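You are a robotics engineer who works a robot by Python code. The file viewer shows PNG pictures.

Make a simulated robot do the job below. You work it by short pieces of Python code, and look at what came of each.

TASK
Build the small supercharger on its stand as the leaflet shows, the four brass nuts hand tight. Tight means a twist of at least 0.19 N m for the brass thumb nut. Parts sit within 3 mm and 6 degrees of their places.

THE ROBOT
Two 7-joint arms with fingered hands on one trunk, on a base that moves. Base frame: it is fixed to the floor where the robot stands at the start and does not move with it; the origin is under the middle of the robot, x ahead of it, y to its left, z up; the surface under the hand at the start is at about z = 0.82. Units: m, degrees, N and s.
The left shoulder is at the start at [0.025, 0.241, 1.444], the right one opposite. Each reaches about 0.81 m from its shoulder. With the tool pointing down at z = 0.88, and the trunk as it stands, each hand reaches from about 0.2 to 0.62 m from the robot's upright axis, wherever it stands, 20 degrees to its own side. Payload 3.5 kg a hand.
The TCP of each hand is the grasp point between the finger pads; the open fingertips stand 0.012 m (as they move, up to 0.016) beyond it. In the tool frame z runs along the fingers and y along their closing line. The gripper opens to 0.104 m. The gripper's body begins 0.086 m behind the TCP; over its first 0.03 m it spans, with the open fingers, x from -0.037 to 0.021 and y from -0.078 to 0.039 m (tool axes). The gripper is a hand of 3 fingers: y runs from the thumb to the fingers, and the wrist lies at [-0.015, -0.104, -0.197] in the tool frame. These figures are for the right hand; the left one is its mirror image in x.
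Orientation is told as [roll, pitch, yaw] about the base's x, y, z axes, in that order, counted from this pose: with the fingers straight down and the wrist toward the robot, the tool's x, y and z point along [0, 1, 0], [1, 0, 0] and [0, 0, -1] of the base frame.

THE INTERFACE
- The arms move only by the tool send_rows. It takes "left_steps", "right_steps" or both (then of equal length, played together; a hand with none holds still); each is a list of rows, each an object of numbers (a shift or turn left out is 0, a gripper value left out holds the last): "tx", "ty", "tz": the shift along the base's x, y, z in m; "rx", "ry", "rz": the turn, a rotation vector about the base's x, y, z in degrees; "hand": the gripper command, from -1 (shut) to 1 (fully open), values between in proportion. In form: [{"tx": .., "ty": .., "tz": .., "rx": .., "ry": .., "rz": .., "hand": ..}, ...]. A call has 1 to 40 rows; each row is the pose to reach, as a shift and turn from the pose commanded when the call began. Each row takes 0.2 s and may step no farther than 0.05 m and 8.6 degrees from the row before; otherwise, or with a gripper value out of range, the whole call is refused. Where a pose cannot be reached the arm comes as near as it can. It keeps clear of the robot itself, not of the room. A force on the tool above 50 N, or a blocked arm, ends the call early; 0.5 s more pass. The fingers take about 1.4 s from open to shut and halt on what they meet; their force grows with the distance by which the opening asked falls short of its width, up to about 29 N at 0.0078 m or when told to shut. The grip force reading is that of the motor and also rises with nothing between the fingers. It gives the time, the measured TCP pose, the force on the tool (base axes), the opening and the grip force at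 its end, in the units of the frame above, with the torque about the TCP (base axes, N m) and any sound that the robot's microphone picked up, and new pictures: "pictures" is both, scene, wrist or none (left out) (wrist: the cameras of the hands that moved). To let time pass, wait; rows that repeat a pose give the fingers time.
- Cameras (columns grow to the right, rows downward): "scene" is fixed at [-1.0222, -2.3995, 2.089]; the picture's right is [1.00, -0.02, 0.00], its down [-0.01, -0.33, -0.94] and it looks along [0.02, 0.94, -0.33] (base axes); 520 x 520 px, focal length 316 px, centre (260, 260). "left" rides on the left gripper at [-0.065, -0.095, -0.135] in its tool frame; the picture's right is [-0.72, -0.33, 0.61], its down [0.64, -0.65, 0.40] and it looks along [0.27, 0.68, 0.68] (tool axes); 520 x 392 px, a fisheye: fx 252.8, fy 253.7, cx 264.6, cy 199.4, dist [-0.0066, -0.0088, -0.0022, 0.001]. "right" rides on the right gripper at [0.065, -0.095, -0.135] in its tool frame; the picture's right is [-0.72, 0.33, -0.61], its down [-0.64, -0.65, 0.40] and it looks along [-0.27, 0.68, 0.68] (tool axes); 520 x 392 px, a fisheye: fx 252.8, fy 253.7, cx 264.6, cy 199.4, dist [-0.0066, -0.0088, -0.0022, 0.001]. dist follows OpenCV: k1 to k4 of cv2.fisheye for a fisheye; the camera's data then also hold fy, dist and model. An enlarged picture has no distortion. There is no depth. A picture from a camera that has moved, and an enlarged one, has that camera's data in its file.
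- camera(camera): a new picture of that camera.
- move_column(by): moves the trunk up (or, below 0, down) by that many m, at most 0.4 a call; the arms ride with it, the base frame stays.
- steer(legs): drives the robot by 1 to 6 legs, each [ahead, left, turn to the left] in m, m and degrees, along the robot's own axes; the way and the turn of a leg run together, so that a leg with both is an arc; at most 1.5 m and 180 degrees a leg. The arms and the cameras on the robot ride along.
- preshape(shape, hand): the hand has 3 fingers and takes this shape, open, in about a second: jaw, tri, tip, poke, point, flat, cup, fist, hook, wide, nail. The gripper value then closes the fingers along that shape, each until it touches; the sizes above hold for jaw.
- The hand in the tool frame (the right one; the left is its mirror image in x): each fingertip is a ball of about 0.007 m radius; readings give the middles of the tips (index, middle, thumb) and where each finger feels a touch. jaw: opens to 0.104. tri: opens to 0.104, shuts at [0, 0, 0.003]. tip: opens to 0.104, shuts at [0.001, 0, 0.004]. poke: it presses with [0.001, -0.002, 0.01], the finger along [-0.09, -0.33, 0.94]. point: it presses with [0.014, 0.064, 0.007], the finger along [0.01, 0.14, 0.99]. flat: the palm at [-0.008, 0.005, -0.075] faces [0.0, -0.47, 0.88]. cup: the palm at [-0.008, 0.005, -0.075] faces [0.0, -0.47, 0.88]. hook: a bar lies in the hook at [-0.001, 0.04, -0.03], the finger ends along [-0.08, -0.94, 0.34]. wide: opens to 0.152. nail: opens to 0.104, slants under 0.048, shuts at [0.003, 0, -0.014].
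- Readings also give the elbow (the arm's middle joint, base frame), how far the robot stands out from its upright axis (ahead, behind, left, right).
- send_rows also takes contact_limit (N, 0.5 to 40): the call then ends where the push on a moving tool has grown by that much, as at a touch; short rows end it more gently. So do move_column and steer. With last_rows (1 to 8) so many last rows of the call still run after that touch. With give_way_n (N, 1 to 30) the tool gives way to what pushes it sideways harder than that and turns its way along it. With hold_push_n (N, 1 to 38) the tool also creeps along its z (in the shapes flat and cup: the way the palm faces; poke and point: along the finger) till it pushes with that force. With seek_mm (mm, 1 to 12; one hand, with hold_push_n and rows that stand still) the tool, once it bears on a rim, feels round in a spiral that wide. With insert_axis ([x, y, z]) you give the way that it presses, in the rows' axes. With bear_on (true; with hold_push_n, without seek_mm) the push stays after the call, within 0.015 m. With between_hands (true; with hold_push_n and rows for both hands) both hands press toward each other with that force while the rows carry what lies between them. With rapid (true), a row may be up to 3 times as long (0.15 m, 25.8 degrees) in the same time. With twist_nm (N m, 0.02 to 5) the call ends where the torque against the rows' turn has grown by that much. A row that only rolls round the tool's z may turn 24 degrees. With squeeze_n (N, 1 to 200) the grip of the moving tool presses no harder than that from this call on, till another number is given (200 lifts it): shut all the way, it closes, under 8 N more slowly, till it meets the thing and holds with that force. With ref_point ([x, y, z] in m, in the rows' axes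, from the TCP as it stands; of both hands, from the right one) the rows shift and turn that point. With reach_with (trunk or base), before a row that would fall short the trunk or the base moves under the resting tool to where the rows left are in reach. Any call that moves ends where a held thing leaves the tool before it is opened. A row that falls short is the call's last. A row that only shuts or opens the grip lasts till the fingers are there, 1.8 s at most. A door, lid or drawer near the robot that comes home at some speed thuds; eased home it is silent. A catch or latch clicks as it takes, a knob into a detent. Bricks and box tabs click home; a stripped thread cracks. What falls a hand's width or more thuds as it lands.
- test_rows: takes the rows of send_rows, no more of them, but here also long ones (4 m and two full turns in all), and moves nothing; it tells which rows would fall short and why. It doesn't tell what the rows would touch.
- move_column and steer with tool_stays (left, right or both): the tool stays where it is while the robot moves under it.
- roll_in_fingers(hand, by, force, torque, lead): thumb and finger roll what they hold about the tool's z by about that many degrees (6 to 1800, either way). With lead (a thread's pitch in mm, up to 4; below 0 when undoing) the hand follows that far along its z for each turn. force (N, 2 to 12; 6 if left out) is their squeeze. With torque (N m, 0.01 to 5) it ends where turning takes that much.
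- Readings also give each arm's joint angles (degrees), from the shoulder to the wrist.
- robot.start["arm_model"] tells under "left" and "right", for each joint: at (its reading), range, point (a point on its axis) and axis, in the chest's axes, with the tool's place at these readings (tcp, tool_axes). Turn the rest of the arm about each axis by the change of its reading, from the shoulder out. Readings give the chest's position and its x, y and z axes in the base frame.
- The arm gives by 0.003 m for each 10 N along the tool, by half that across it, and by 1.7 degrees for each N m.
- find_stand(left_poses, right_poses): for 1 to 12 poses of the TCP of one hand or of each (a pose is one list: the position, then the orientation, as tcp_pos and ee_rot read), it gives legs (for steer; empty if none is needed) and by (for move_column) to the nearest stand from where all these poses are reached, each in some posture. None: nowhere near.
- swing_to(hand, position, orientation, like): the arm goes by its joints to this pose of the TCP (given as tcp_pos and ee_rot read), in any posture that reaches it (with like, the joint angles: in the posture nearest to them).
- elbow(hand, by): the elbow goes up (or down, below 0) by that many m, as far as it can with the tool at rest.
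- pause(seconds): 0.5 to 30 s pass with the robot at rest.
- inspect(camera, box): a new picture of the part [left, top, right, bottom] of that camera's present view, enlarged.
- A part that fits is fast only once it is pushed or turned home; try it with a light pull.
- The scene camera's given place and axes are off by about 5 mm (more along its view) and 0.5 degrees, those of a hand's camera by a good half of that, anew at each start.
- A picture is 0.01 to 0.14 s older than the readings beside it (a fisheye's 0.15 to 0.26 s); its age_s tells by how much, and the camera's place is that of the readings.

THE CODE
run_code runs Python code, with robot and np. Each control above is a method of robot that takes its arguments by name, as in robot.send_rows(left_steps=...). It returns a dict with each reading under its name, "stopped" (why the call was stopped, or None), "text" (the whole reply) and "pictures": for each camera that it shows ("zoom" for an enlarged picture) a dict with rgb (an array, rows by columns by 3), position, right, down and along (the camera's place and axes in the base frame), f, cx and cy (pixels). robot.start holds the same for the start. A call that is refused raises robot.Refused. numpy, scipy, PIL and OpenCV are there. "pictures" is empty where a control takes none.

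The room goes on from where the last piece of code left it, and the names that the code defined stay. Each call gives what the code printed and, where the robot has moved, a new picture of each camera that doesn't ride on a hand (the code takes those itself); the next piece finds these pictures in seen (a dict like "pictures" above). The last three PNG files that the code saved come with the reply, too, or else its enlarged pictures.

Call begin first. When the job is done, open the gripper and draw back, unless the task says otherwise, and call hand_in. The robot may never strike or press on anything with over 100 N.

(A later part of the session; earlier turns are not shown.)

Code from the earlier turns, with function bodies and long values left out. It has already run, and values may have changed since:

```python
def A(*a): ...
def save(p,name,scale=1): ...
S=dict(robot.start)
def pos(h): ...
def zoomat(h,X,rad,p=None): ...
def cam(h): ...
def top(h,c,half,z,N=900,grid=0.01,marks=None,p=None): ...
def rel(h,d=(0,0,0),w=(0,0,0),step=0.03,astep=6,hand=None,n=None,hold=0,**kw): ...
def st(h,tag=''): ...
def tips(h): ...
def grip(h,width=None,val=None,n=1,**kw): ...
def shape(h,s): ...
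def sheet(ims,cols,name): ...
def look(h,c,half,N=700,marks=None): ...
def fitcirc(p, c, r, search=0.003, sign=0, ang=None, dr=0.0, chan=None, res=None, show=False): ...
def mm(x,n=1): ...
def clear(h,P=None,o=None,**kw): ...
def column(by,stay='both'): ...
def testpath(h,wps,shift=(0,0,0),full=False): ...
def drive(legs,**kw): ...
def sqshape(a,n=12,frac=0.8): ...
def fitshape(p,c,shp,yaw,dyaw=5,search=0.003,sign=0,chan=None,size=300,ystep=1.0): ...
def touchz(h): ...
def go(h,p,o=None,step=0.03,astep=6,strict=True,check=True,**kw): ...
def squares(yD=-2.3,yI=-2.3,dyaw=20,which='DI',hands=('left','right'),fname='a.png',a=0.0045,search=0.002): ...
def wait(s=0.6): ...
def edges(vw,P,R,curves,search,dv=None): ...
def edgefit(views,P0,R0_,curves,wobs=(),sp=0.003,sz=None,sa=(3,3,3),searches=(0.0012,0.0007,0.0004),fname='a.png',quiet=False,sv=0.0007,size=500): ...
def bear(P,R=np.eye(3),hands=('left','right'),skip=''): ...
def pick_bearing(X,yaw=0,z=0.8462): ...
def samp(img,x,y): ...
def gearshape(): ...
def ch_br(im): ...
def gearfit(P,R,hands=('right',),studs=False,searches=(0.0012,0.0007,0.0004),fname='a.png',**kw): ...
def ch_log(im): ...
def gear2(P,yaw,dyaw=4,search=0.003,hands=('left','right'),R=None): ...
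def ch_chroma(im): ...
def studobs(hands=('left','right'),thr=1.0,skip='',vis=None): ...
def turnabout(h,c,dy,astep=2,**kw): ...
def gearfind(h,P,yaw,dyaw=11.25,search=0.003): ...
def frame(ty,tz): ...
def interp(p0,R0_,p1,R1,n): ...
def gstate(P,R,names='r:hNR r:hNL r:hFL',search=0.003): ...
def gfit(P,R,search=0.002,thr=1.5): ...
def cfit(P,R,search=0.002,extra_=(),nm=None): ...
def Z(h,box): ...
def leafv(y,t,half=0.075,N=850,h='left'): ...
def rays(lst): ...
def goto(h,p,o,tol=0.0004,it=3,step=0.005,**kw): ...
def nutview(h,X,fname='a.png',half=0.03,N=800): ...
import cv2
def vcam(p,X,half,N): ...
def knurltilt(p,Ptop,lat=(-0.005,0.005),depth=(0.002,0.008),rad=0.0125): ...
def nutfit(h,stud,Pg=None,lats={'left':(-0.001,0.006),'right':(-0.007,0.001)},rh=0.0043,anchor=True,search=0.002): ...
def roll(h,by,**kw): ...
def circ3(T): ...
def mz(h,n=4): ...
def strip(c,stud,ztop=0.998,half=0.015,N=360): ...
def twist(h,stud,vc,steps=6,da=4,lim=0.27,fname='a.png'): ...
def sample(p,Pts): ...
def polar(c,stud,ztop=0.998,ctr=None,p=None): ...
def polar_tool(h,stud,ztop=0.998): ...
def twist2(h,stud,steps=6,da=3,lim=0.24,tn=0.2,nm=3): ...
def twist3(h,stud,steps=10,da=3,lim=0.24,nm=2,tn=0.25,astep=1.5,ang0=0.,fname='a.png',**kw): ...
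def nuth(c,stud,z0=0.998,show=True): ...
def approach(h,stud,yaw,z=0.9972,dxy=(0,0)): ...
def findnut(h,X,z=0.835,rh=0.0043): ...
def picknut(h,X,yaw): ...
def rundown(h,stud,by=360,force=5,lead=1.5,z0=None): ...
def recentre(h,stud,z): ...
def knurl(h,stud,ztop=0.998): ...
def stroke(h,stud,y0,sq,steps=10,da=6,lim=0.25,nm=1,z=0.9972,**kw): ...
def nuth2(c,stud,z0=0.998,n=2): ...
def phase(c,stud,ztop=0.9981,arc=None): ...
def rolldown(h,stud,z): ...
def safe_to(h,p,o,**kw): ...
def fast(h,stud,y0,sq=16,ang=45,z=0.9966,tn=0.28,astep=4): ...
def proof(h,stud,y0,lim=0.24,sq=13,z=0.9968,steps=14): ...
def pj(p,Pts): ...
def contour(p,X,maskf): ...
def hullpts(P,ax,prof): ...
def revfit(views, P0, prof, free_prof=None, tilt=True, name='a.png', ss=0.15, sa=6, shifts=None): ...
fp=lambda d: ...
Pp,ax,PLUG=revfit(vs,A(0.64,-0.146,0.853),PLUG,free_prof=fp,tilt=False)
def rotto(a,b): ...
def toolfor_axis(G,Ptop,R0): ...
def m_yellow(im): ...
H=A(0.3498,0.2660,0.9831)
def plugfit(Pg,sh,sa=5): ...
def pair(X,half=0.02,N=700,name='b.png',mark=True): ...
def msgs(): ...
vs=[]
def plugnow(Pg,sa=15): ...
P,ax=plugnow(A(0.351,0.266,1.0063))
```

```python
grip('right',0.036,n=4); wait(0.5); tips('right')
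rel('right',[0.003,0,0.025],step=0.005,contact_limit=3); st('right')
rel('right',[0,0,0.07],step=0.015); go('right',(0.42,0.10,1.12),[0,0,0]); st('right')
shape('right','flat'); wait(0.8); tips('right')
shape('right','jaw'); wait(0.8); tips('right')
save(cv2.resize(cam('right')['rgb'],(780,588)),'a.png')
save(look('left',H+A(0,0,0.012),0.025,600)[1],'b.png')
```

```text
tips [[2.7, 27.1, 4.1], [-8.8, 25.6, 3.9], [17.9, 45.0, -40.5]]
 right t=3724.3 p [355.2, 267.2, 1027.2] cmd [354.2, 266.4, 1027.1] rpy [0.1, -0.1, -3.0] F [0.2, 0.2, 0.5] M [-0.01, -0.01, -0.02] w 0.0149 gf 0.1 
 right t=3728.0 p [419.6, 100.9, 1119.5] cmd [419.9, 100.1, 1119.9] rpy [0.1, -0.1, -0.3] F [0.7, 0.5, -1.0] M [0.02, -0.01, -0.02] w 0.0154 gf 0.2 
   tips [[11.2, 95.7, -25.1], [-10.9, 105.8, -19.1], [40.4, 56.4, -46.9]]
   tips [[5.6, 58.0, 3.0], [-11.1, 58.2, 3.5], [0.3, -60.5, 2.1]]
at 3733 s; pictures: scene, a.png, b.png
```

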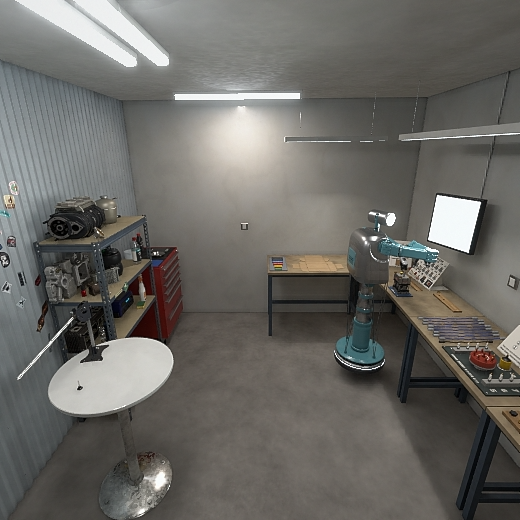

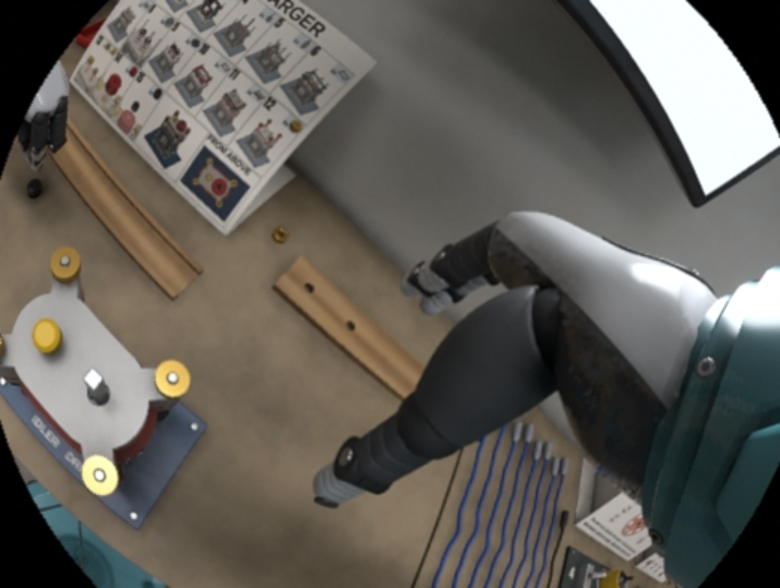

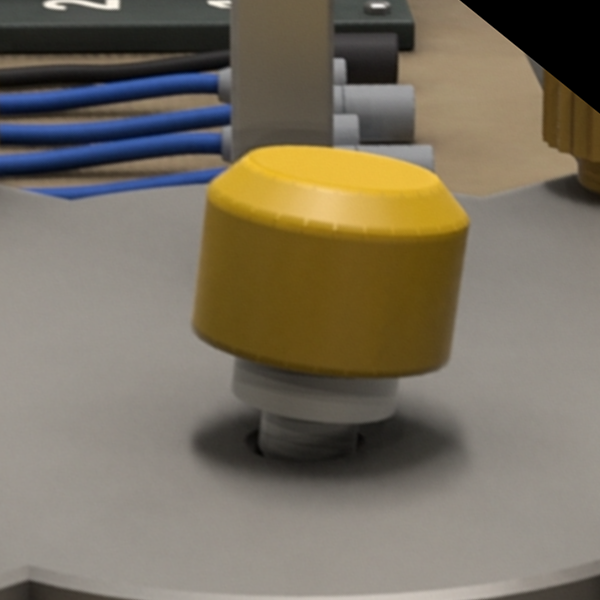

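```python
shape('right','tri'); grip('right',0.036,squeeze_n=5); wait(0.5); tips('right')
assert S['right_fingertips'][2][1]<-0.02
go('right',(0.3498,0.266,1.07),[0,0,-3],step=0.02); go('right',(0.3495,0.2660,1.015),[0,0,-3],step=0.008,contact_limit=3)
go('right',(0.3495,0.2660,1.0020),[0,0,-3],step=0.004,contact_limit=3); wait(0.5); st('right')
grip('right',0.024,n=4,squeeze_n=4); grip('right',0.010,n=6,squeeze_n=5); wait(0.6); st('right'); tips('right'); print(S['right_mean force'],S['right_touch'])
P,ax=plugnow(A(0.349,0.266,1.0063))
sheet([look(c,H+A(0,0,0.012),0.025,700)[1] for c in ('right','left')],2,'b.png')
```

```text
tips [[9.4, 24.0, 3.9], [-8.8, 25.5, 3.8], [-0.3, -25.3, 3.0]]
 right t=3746.2 p [349.5, 265.0, 1003.2] cmd [349.5, 265.8, 1002.1] rpy [-0.2, 0.2, -2.8] F [1.1, 1.0, 0.3] M [-0.01, 0.03, 0.02] w 0.0347 gf 0.2 
 right t=3750.4 p [349.1, 265.1, 1003.3] cmd [349.5, 265.8, 1002.1] rpy [-0.2, 0.3, -2.8] F [-0.4, 0.5, 0.5] M [0.01, 0.01, 0.02] w 0.0158 gf 5.0 
   tips [[8.7, 15.0, 3.8], [-9.5, 14.2, 4.2], [0.2, -15.3, 2.1]]
[-0.24, -0.09, 0.24] [[0.0064, 0.0105, 0.0043], [-0.005, 0.0108, 0.0028], [0.0005, -0.0106, 0.0031]]
top [350.7, 264.8, 1006.6] tilt [ 2.  -3.2] median res 0.26
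at 3753 s; pictures: scene, a.png, b.png
```

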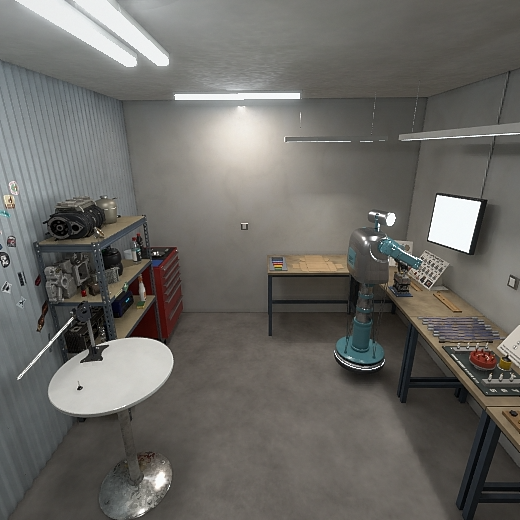

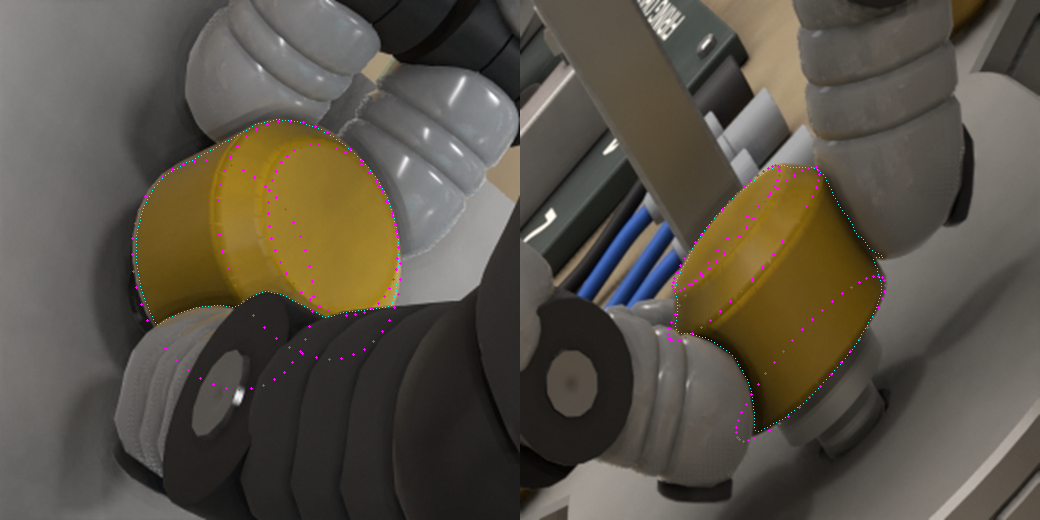

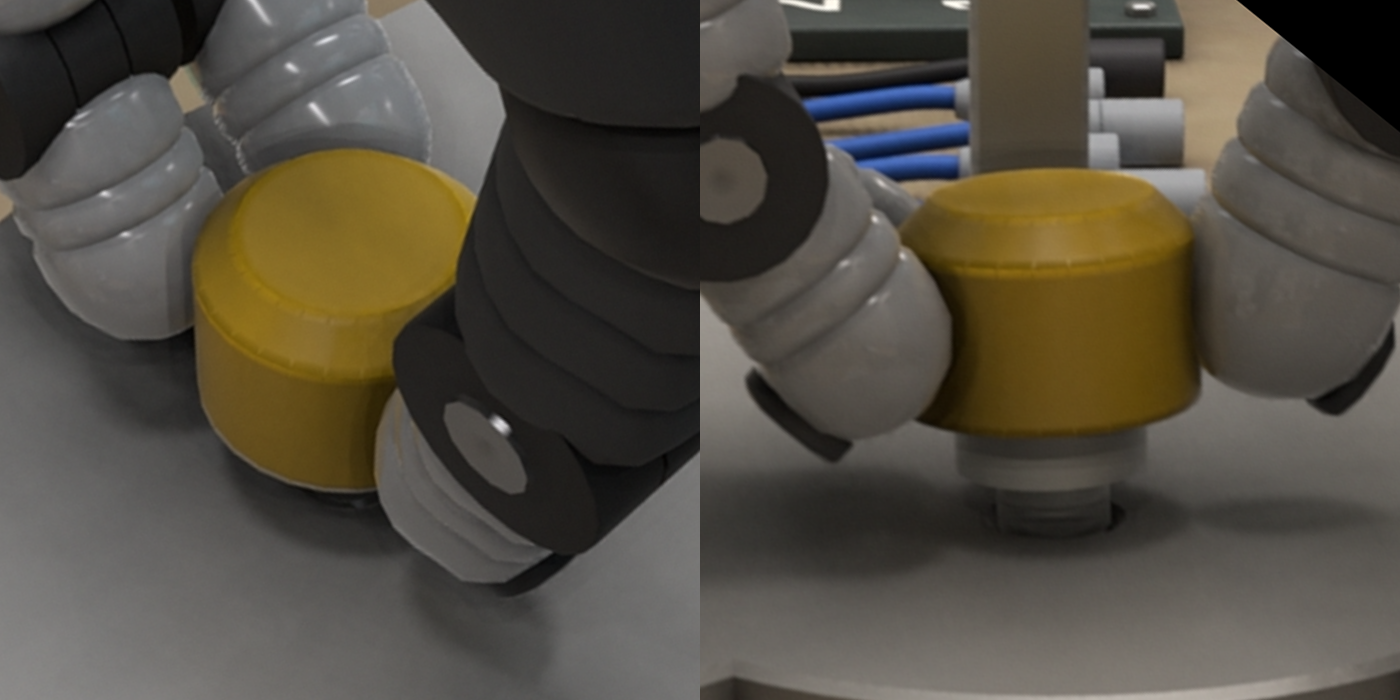

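```python
rel('right',[-0.0004,0.0009,0],step=0.001); wait(0.5)
grip('right',val=-1,n=4,squeeze_n=10); wait(0.6); st('right'); tips('right')
P,ax=plugnow(A(0.35,0.266,1.0063))
rel('right',[0,0,-0.0075],step=0.0006,contact_limit=12); st('right'); print(msgs()); wait(0.6); st('right'); print(S['right_mean force'],S['right_touch'])
P,ax=plugnow(A(0.35,0.266,1.0045))
sheet([look(c,H+A(0,0,0.012),0.025,700)[1] for c in ('right','left')],2,'b.png')
```

```text
right t=3757.8 p [348.5, 266.8, 1003.3] cmd [349.1, 266.8, 1002.1] rpy [-0.2, 0.2, -2.8] F [0.0, -0.9, 1.3] M [0.01, 0.02, -0.01] w 0.0156 gf 10.2 
   tips [[8.3, 13.9, 4.5], [-9.5, 14.2, 4.2], [0.1, -15.0, 3.2]]
top [350.9, 265.8, 1006.6] tilt [ 2.4 -1.1] median res 0.23 
 right t=3762.0 p [348.8, 266.8, 1000.8] cmd [349.1, 266.8, 994.6] rpy [-0.1, 0.1, -2.8] F [-0.8, 0.2, 9.5] M [0.0, -0.02, -0.01] w 0.0149 gf 9.8 
[]
 right t=3762.7 p [348.9, 267.3, 1000.5] cmd [349.1, 266.8, 994.6] rpy [0.1, -0.2, -3.3] F [-0.7, -1.4, 10.4] M [-0.02, 0.06, -0.02] w 0.015 gf 10.0 
[-1.51, -1.02, 9.41] [[0.0055, 0.009, 0.0022], [-0.006, 0.01, 0.0031], [0.001, -0.0096, 0.0035]]
top [350.7, 266.9, 1005.1] tilt [0.7 2.6] median res 0.27
at 3765 s; pictures: scene, a.png, b.png
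```

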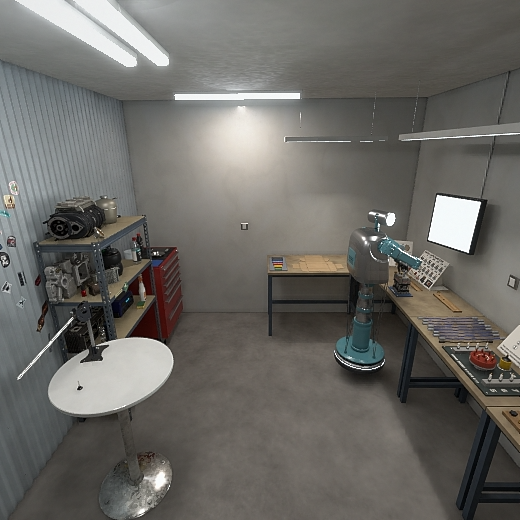

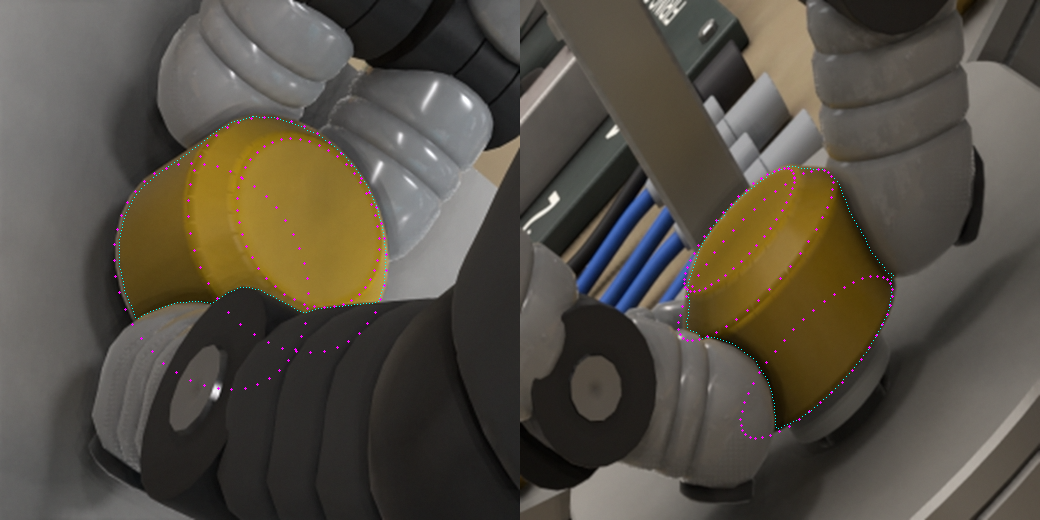

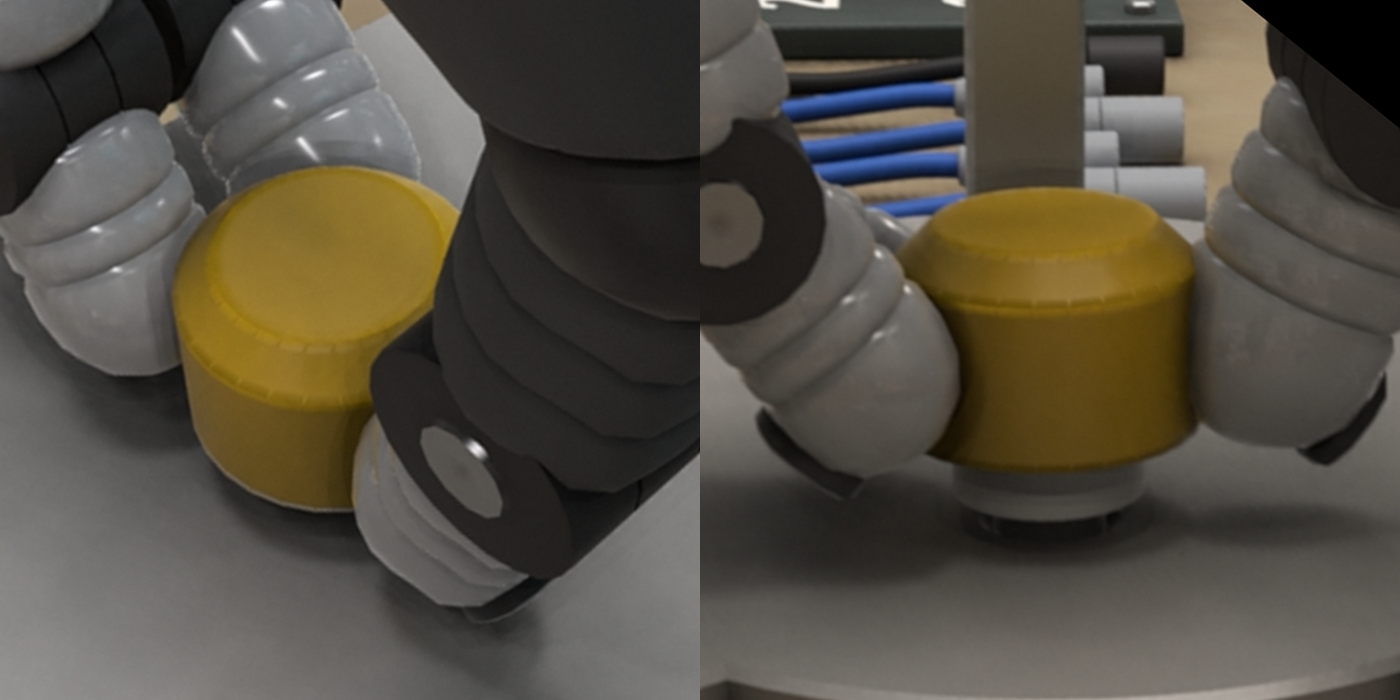

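```python
import inspect as _insp, time
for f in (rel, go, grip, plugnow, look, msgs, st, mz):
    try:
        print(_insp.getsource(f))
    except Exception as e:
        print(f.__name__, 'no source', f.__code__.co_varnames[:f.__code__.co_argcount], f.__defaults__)
wait(0.5)
st('right'); st('left')
```

```text
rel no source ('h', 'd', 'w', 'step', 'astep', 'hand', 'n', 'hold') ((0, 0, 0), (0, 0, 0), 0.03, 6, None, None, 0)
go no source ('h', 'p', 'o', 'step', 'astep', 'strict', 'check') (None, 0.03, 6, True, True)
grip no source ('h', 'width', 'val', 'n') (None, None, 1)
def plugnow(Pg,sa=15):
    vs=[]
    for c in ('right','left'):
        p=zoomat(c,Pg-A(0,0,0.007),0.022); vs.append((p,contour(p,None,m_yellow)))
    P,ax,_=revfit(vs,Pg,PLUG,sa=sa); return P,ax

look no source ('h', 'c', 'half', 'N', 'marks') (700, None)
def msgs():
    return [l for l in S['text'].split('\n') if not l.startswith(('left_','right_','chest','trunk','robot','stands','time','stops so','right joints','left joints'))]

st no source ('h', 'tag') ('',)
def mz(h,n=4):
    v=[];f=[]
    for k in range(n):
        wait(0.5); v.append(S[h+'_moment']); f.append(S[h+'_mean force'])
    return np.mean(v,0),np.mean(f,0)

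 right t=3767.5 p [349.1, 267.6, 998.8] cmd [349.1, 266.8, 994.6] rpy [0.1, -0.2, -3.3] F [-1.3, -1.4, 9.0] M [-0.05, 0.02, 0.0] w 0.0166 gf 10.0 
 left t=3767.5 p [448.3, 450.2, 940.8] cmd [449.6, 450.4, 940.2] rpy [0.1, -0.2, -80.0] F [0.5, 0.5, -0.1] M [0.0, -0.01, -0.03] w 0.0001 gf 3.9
at 3768 s; pictures: scene
```

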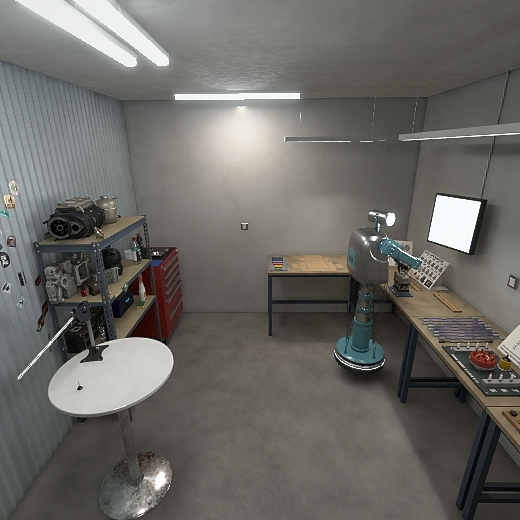

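```python
Pg=A(0.3498,0.2660,1.004)
P,ax=plugnow(Pg); print(mm(P),ax)
p1=zoomat('left',A(0.3498,0.266,0.992),0.025); p2=zoomat('right',A(0.3498,0.266,0.992),0.025)
sheet([p1['rgb'],p2['rgb']],2,'a.png')
```

```text
top [350.8, 266.5, 1005.0] tilt [2.  0.3] median res 0.24 
[350.8, 266.5, 1005.0] [0.03558951 0.00592139 0.99934895]
at 3772 s; pictures: a.png
```

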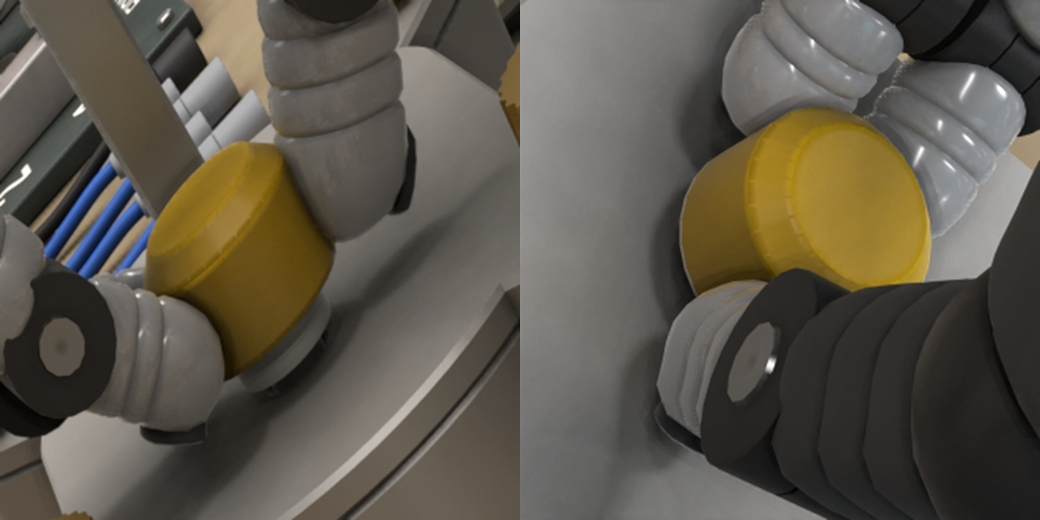

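```python
t0=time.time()
grip('right',val=-1,n=2,squeeze_n=20); st('right')
for k in range(4):
    try:
        rel('right',(0,0,-0.0013),n=2,hold=1)
    except Exception as e:
        print('halt',e); break
    st('right'); m=msgs(); print([l for l in m if 'sound' in l or 'click' in l])
    if S['right_force'][2]>19 or pos('right')[2]<0.9955: break
wait(0.5)
P,ax=plugnow(Pg)
p1=zoomat('left',A(0.3498,0.266,0.992),0.025)
save(p1['rgb'],'a.png') if False else sheet([p1['rgb']],1,'a.png')
print(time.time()-t0, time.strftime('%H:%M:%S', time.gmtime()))
```

```text
right t=3774.1 p [348.9, 267.9, 998.3] cmd [349.1, 266.8, 994.6] rpy [0.1, -0.2, -3.3] F [-1.5, -1.1, 8.5] M [-0.05, 0.0, 0.02] w 0.0153 gf 20.4 
 right t=3774.9 p [349.1, 268.1, 997.8] cmd [349.1, 266.8, 993.4] rpy [0.1, -0.2, -3.3] F [-1.6, 0.1, 8.1] M [-0.02, 0.01, 0.0] w 0.0147 gf 20.0 
[]
Traceback (most recent call last):
  File "code326", line 9, in <module>
    if S['right_force'][2]>19 or pos('right')[2]<0.9955: break
       ~^^^^^^^^^^^^^^^
KeyError: 'right_force'
at 3775 s; pictures: scene
```

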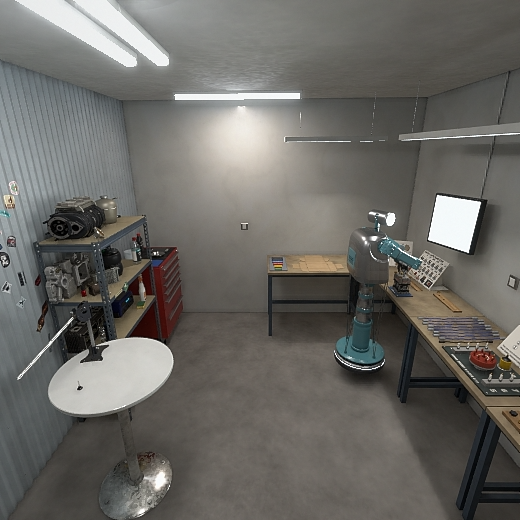

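```python
t0=time.time()
print([k for k in S if k.startswith('right')])
FK=[k for k in S if k.startswith('right') and 'force' in k and 'grip' not in k and 'mean' not in k]; print(FK)
def Fz(h): return S[FK[0].replace('right',h)][2]
for k in range(3):
    try:
        rel('right',(0,0,-0.0015),n=2,hold=1)
    except Exception as e:
        print('halt',e); break
    st('right'); m=msgs(); print([l for l in m if 'sound' in l or 'click' in l])
    if Fz('right')>19 or pos('right')[2]<0.9955: break
wait(0.5)
P,ax=plugnow(Pg)
p1=zoomat('left',A(0.3498,0.266,0.992),0.025)
sheet([p1['rgb']],1,'a.png')
print(time.time()-t0)
```

```text
['right_tcp_pos', 'right_ee_rot', 'right_wrist_force', 'right_moment', 'right_width', 'right_finger_force', 'right_shape', 'right_fingertips', 'right_joint angles', 'right_elbow', "right joints allow a turn about the tool's z of", 'right_mean force', 'right_touch']
['right_wrist_force', 'right_finger_force']
 right t=3777.7 p [348.9, 267.6, 997.4] cmd [349.1, 266.8, 991.8] rpy [0.1, -0.3, -3.3] F [-1.7, -0.5, 9.3] M [-0.02, 0.02, -0.03] w 0.0146 gf 19.7 
[]
 right t=3778.7 p [348.8, 267.8, 997.0] cmd [349.1, 266.8, 990.4] rpy [0.2, -0.3, -3.2] F [-2.2, -2.3, 12.6] M [-0.02, 0.0, 0.02] w 0.0148 gf 20.4 
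[]
 right t=3779.6 p [349.3, 268.8, 997.8] cmd [349.1, 266.8, 988.9] rpy [0.3, -0.4, -3.3] F [-1.9, -0.9, 15.8] M [-0.05, -0.01, 0.02] w 0.0149 gf 20.3 
[]
top [351.0, 267.1, 1002.6] tilt [0.2 0.9] median res 0.23 
137.09622764587402
at 3782 s; pictures: scene, a.png
```

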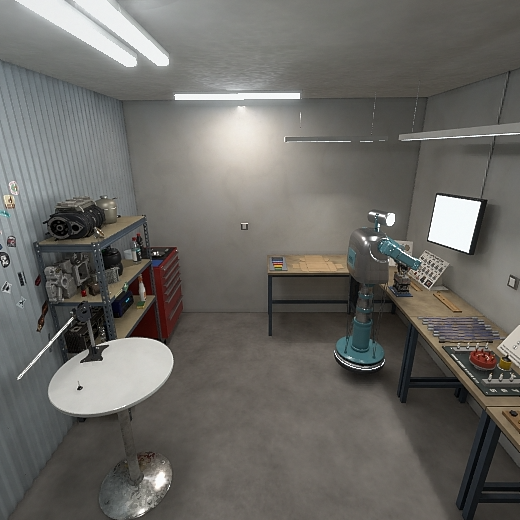

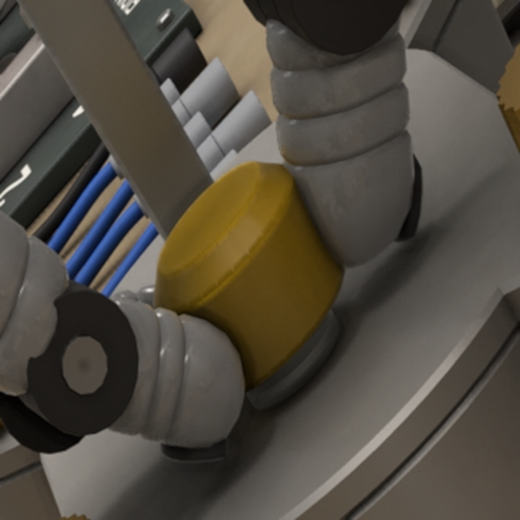

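```python
def T(tag):
    global t0
    t=time.time(); print('  [%s %.1fs]'%(tag,t-t0)); t0=t
t0=time.time()
rel('right',(0,0,0.008),n=3); st('right'); T('unload')
grip('right',0.036,n=2); st('right'); T('open')
rel('right',(0,0,0.07),step=0.02); st('right'); T('lift')
wait(0.5); T('wait')
p1=zoomat('left',A(0.3498,0.266,0.992),0.025); T('zoom')
p2=zoomat('left',A(0.349,0.24,0.992),0.08); T('zoom')
sheet([p1['rgb'],p2['rgb']],2,'a.png')
```

```text
right t=3785.0 p [348.2, 267.0, 997.8] cmd [349.1, 266.8, 996.9] rpy [0.0, 0.0, -3.2] F [0.2, -0.5, 2.4] M [0.0, -0.01, 0.04] w 0.0148 gf 20.1 
  [unload 45.7s]
 right t=3786.7 p [347.7, 266.9, 997.2] cmd [349.1, 266.8, 996.9] rpy [-0.1, 0.1, -3.2] F [-0.1, -0.1, -0.8] M [0.02, 0.0, 0.0] w 0.0373 gf 0.1 
  [open 17.7s]
 right t=3788.0 p [348.6, 267.4, 1070.0] cmd [349.0, 266.8, 1067.3] rpy [0.0, 0.0, -3.2] F [-1.0, -0.2, 0.1] M [-0.01, -0.02, 0.02] w 0.0373 gf 0.0 
  [lift 1.2s]
  [wait 0.9s]
  [zoom 4.0s]
  [zoom 4.1s]
at 3789 s; pictures: scene, a.png
```

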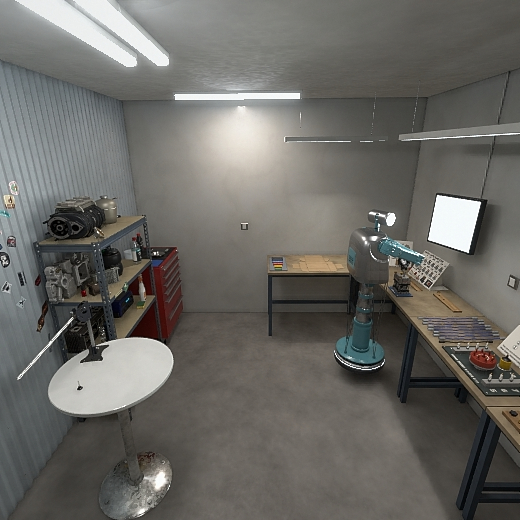

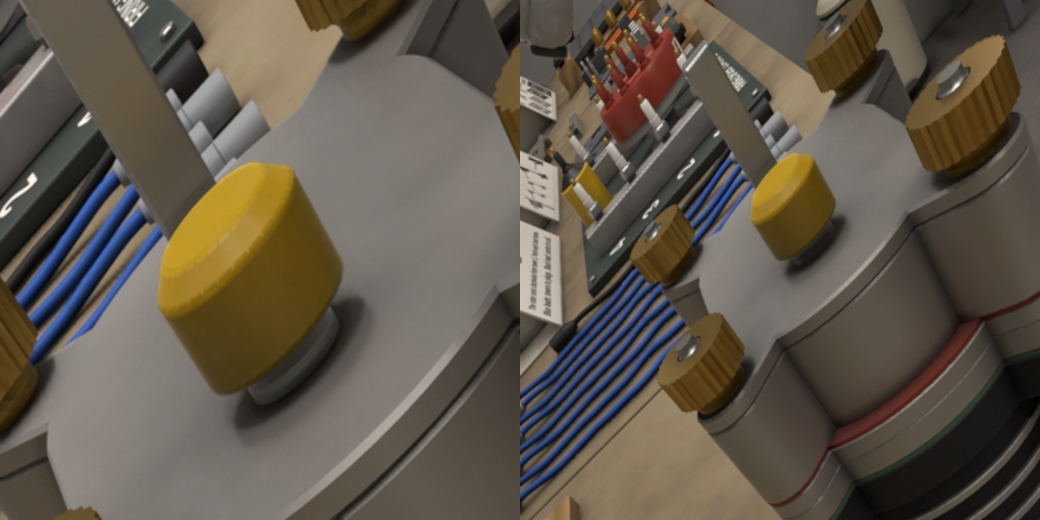

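```python
t0=time.time()
r=squares(which='D'); print(r); T('squares')
go('left',(0.43,0.55,1.0),[0,0,-60]); st('left')
go('right',(0.35,0.20,1.10),[0,0,0]); go('right',(0.52,0.14,1.08),[0,0,0]); st('right'); T('moves')
drive([[0,0.18,0]],tool_stays='both'); T('drive')
st('left'); st('right'); print(S['chest position'],S['right_elbow'],S['left_elbow'])
for o in ([0,0,0],[0,0,30],[0,0,-30],[0,-15,0]):
    print(o,testpath('right',[((0.66,0.205,0.95),o),((0.69,0.205,0.835),o)]))
T('test')
```

```text
D [347.8, 214.6, 1027.8] off [-0.2, -1.3, -0.2] [(-3.9, 1.7), (-21.5, 0.5)]
{'D': (array([0.34782741, 0.21460963, 1.02783147]), np.float64(-5.208358579959295))}
  [squares 22.8s]
 left t=3795.8 p [429.7, 550.2, 999.4] cmd [429.9, 550.1, 999.8] rpy [0.1, -0.1, -59.9] F [0.0, 0.0, -1.4] M [0.0, -0.04, 0.02] w 0.0001 gf 4.0 
 right t=3799.1 p [520.1, 140.6, 1077.5] cmd [520.0, 140.1, 1079.6] rpy [0.0, 0.0, 0.1] F [0.8, -0.9, -0.4] M [0.0, 0.0, 0.0] w 0.0373 gf 0.0 
  [moves 6.8s]
base [-0.0012, 0.3467, 0.7] None
   > stops so far: 1, the hardest at 61 N
  [drive 5.7s]
 left t=3803.4 p [429.8, 549.1, 999.1] cmd [429.8, 549.1, 999.1] rpy [0.2, 0.0, -60.0] F [-0.3, 0.1, -0.6] M [-0.01, -0.01, -0.01] w 0.0001 gf 4.4 
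 right t=3803.4 p [520.9, 139.0, 1077.6] cmd [520.9, 139.0, 1077.6] rpy [-0.1, 0.1, 0.0] F [-0.5, 0.6, -0.1] M [0.01, 0.0, 0.0] w 0.0373 gf 0.2 
[0.0121, 0.3485, 1.3474] [0.254, -0.1011, 1.3145] [0.2151, 0.8247, 1.3244]
[0, 0, 0] right hand would fall short: row 2 (row 2: the arm is stretched; short by 0.087 m and 0.0 degrees; the last pose is in reach with the trunk moved by -0.2 m; with reach_with the robot looks for a place from which the rows are in reach)
[0, 0, 30] right hand would fall short: row 2 (row 2: the arm is stretched; short by 0.112 m and 0.0 degrees; the last pose is in reach with the trunk moved by -0.2 m; with reach_with the robot looks for a place from which the rows are in reach)
[0, 0, -30] right hand would fall short: row 2 (row 2: the arm is stretched; short by 0.113 m and 0.0 degrees; the last pose is in reach with the trunk moved by -0.2 m; with reach_with the robot looks for a place from which the rows are in reach)
[0, -15, 0] right hand would fall short: row 2 (row 2: the arm is stretched; short by 0.048 m and 0.0 degrees; the last pose is in reach with the trunk moved by -0.15 m; with reach_with the robot looks for a place from which the rows are in reach)
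  [test 2.5s]
at 3804 s; pictures: scene, a.png
```

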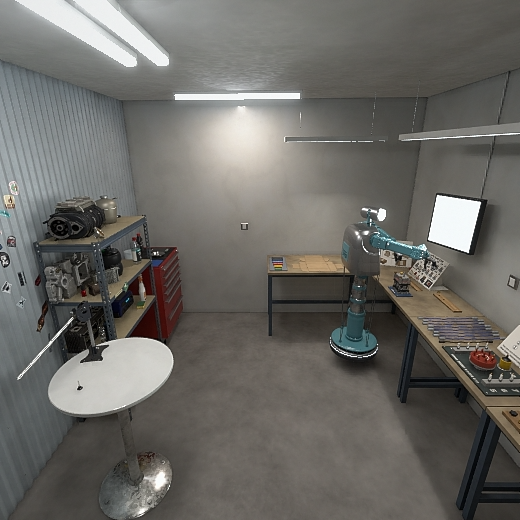

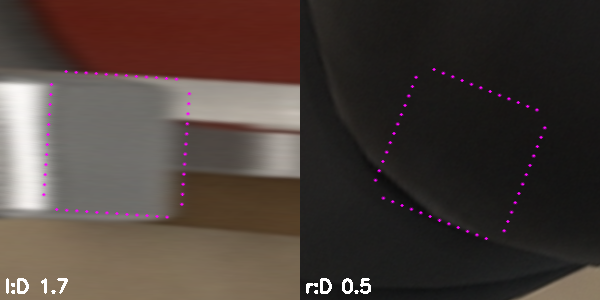

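```python
t0=time.time()
column(-0.13); T('col'); st('left'); st('right'); print(S['chest position'],S['right_elbow'],S['left_elbow'])
for o in ([0,0,0],[0,0,10],[0,0,20]):
    print(o,testpath('right',[((0.66,0.205,0.95),o),((0.69,0.205,0.83),o)]))
try: print(clear('right',A(0.69,0.205,0.832),[0,0,0]))
except Exception as e: print(e)
go('right',(0.62,0.17,1.0),[0,0,0]); go('right',(0.66,0.20,0.92),[0,0,0]); wait(0.6); st('right'); print(S['right_elbow'])
p,im=top('right',A(0.69,0.205,0.828),0.06,0.828,700); T('top')
sheet([im,cv2.resize(cam('right')['rgb'],(928,700))],2,'a.png')
```

```text
> stops so far: 1, the hardest at 61 N
chest [0.0376, 0.348, 1.218]
  [col 5.6s]
 left t=3808.7 p [429.6, 548.7, 1000.6] cmd [429.6, 548.7, 1000.6] rpy [0.2, -0.1, -60.0] F [-0.7, -0.1, 0.3] M [-0.02, 0.01, -0.01] w 0.0001 gf 4.2 
 right t=3808.7 p [518.9, 139.1, 1079.5] cmd [518.9, 139.1, 1079.5] rpy [-0.1, 0.0, 0.0] F [0.1, 0.0, 0.6] M [0.05, -0.03, -0.02] w 0.0373 gf 0.0 
[0.0376, 0.348, 1.218] [0.2731, -0.1117, 1.2381] [0.205, 0.8518, 1.2393]
[0, 0, 0] every row is in reach
[0, 0, 10] every row is in reach
[0, 0, 20] every row is in reach
[(114, 'fore', 'FR'), (149, 'fore', 'shaft'), (151, 'wrist', 'FR')]
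 right t=3813.0 p [660.9, 201.3, 917.8] cmd [660.2, 200.4, 919.4] rpy [0.0, 0.1, 0.0] F [-0.5, -0.4, 0.6] M [0.0, -0.03, -0.02] w 0.0373 gf 0.1 
[0.3417, 0.0106, 1.1584]
  [top 10.1s]
at 3814 s; pictures: scene, a.png
```

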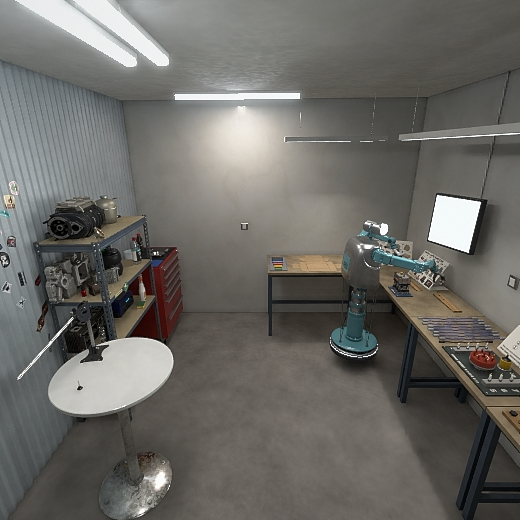

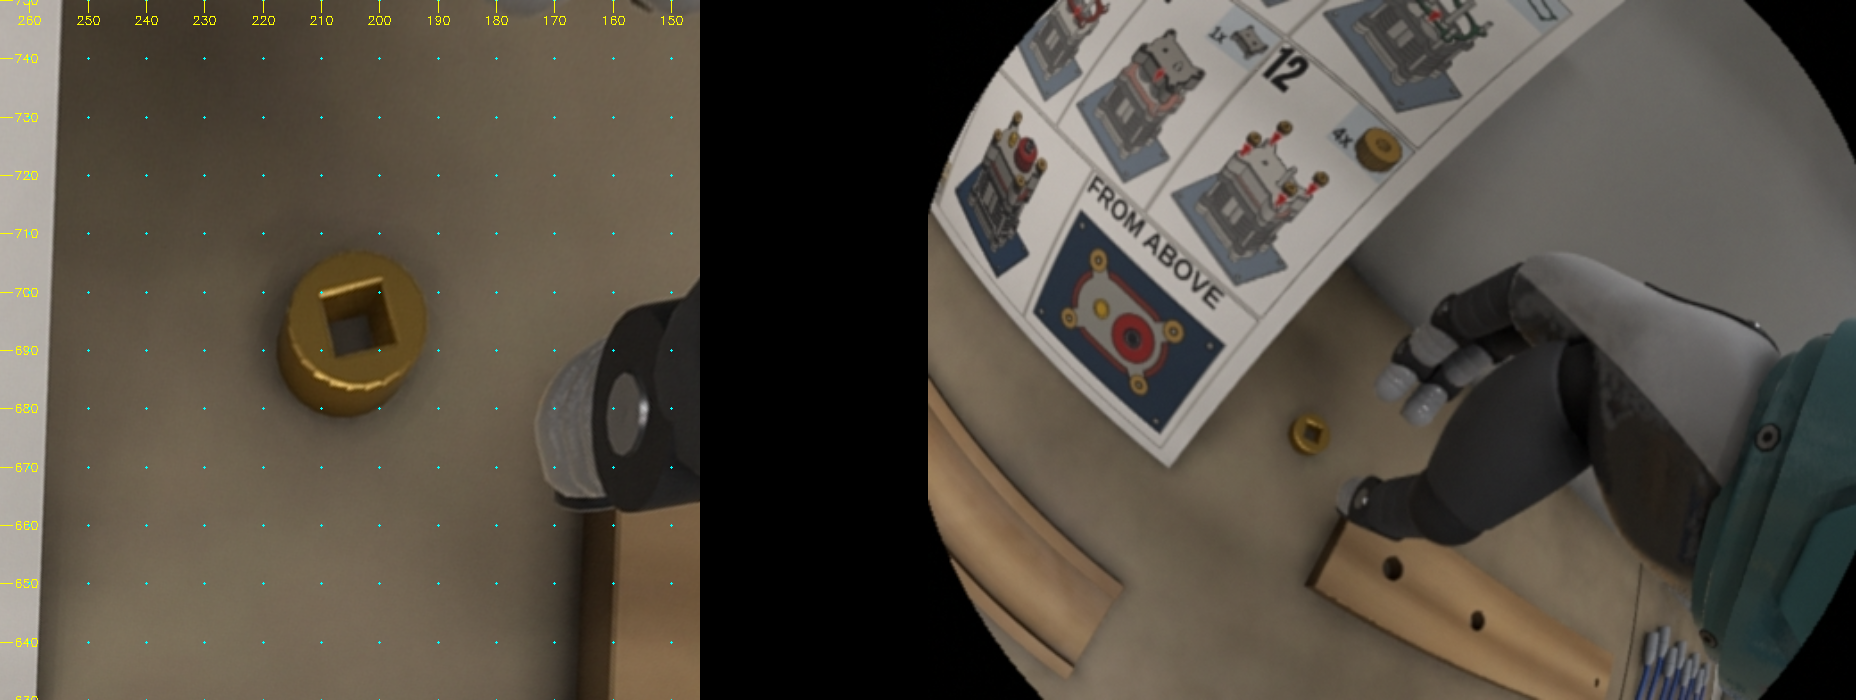

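```python
t0=time.time()
grip('right',0.034,n=1,squeeze_n=5)
go('right',(0.694,0.204,0.88),[0,0,12],step=0.02); go('right',(0.694,0.204,0.856),[0,0,12],step=0.01); wait(0.6); st('right'); tips('right'); T('move')
X=A(0.6942,0.2043,0.830)
p=zoomat('right',X,0.022); T('zoom')
r1=fitcirc(p,X,0.0115,search=0.003); print(mm(r1[0]),r1[1],r1[2]); T('circ')
r2=fitshape(p,X,sqshape(0.0055),13,8,0.003); print([type(a) for a in r2], mm(r2[0]), r2[1:3]); T('shape')
sheet([p['rgb'],cv2.resize(r1[3],(520,520)),cv2.resize(r2[-1],(520,520))],3,'a.png')
```

```text
right t=3819.8 p [694.3, 203.5, 856.7] cmd [694.0, 204.0, 856.1] rpy [0.0, 0.0, 12.1] F [0.6, 0.2, 0.1] M [0.0, -0.02, 0.02] w 0.0323 gf 0.0 
   tips [[8.2, 24.0, 4.4], [-9.2, 25.1, 3.5], [0.4, -23.3, 2.8]]
  [move 6.8s]
  [zoom 3.7s]
[693.9, 205.1, 830.0] 0.0115 1.5132495739219598
  [circ 0.1s]
[<class 'numpy.ndarray'>, <class 'numpy.float64'>, <class 'numpy.float64'>, <class 'numpy.ndarray'>] [694.6, 204.5, 830.0] (np.float64(14.4), np.float64(1.7262990596046288))
  [shape 0.2s]
at 3820 s; pictures: scene, a.png
```

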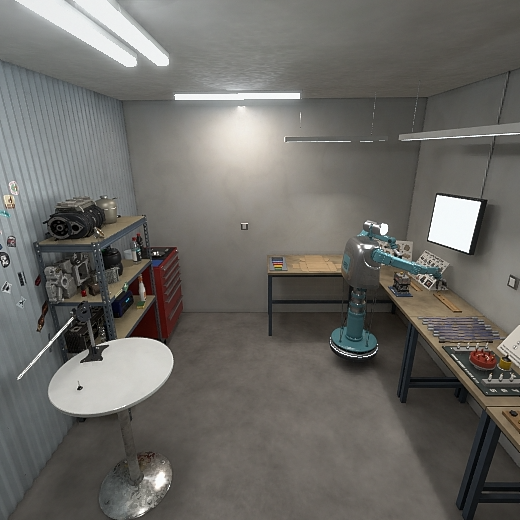

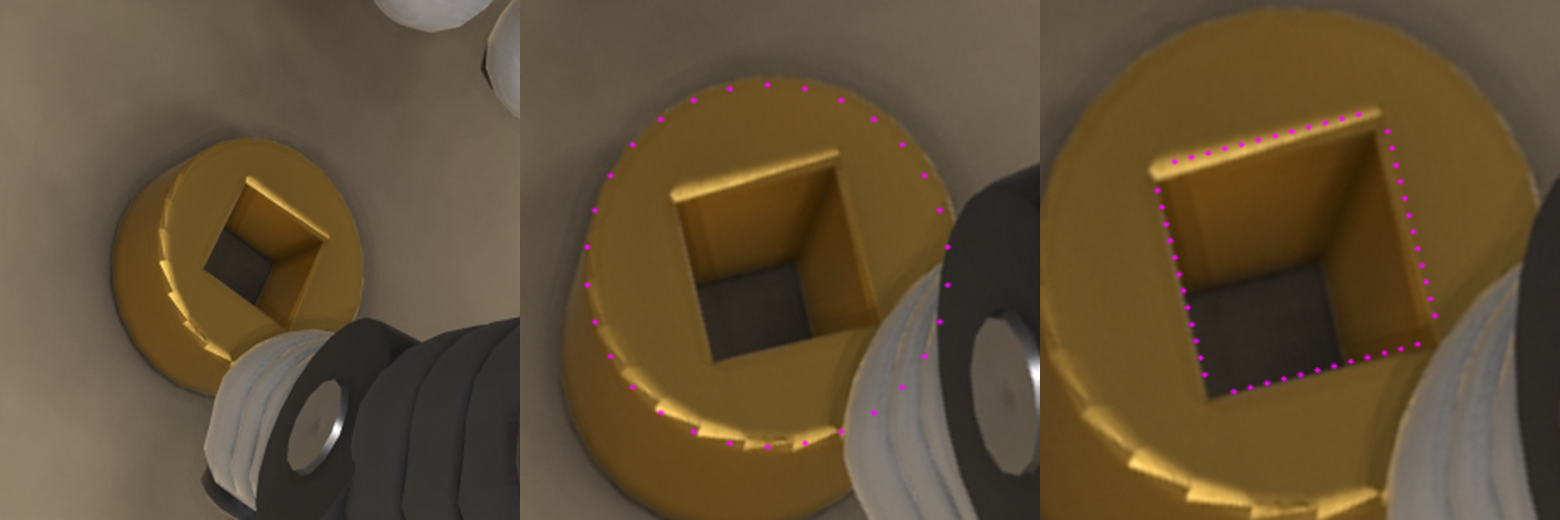

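```python
t0=time.time()
o=[0,0,14]
go('right',(0.6951,0.2052,0.840),o,step=0.008); wait(0.5); st('right')
e=A(0.6952,0.2047,0)-pos('right'); e[2]=0.8320-pos('right')[2]; e[:2]*=0.6
rel('right',e,step=0.003,contact_limit=3); st('right'); T('down')
grip('right',0.0165,n=3,squeeze_n=5); st('right'); tips('right'); print(touchz('right')); T('grip')
rel('right',[0,0,0.03],step=0.006); wait(0.5); st('right'); tips('right'); T('lift')
X=pos('right')-A(0.0008,0,0.002)
p=zoomat('right',X,0.025)
r2=fitshape(p,X,sqshape(0.0055),14,8,0.004); print(mm(r2[0]), r2[1:3], mm(r2[0]-pos('right')))
sheet([p['rgb'],cv2.resize(r2[-1],(520,520))],2,'a.png')
```

```text
right t=3824.0 p [694.9, 204.8, 839.3] cmd [695.1, 205.1, 839.8] rpy [0.0, 0.0, 14.1] F [-1.2, -0.2, -0.1] M [0.0, -0.01, -0.02] w 0.0323 gf 0.0 
 right t=3825.0 p [695.1, 204.7, 833.3] cmd [695.3, 205.1, 832.6] rpy [0.0, 0.1, 14.1] F [-0.1, -0.4, -0.3] M [0.0, 0.01, -0.01] w 0.0323 gf 0.0 
  [down 4.8s]
 right t=3826.4 p [695.2, 204.5, 833.2] cmd [695.3, 205.1, 832.6] rpy [0.0, 0.1, 14.0] F [0.2, 0.5, -0.6] M [-0.02, -0.02, 0.01] w 0.0174 gf 4.2 
   tips [[8.2, 16.3, 4.8], [-9.5, 16.8, 3.4], [1.5, -15.8, 2.7]]
[[ 0.0049  0.0117  0.004 ]
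 [-0.0051  0.0117  0.0038]
 [ 0.0005 -0.0097  0.0037]]
  [grip 1.7s]
 right t=3828.5 p [695.6, 205.0, 863.1] cmd [695.3, 205.1, 862.6] rpy [0.0, 0.0, 14.0] F [0.2, 0.1, -0.3] M [0.01, -0.02, -0.01] w 0.0174 gf 3.1 
   tips [[8.6, 15.8, 4.1], [-9.5, 16.8, 3.4], [-0.4, -16.3, 3.2]]
  [lift 3.1s]
[696.5, 205.2, 861.1] (np.float64(15.0), np.float64(1.3400866523759456)) [0.9, 0.2, -2.0]
at 3829 s; pictures: scene, a.png
```

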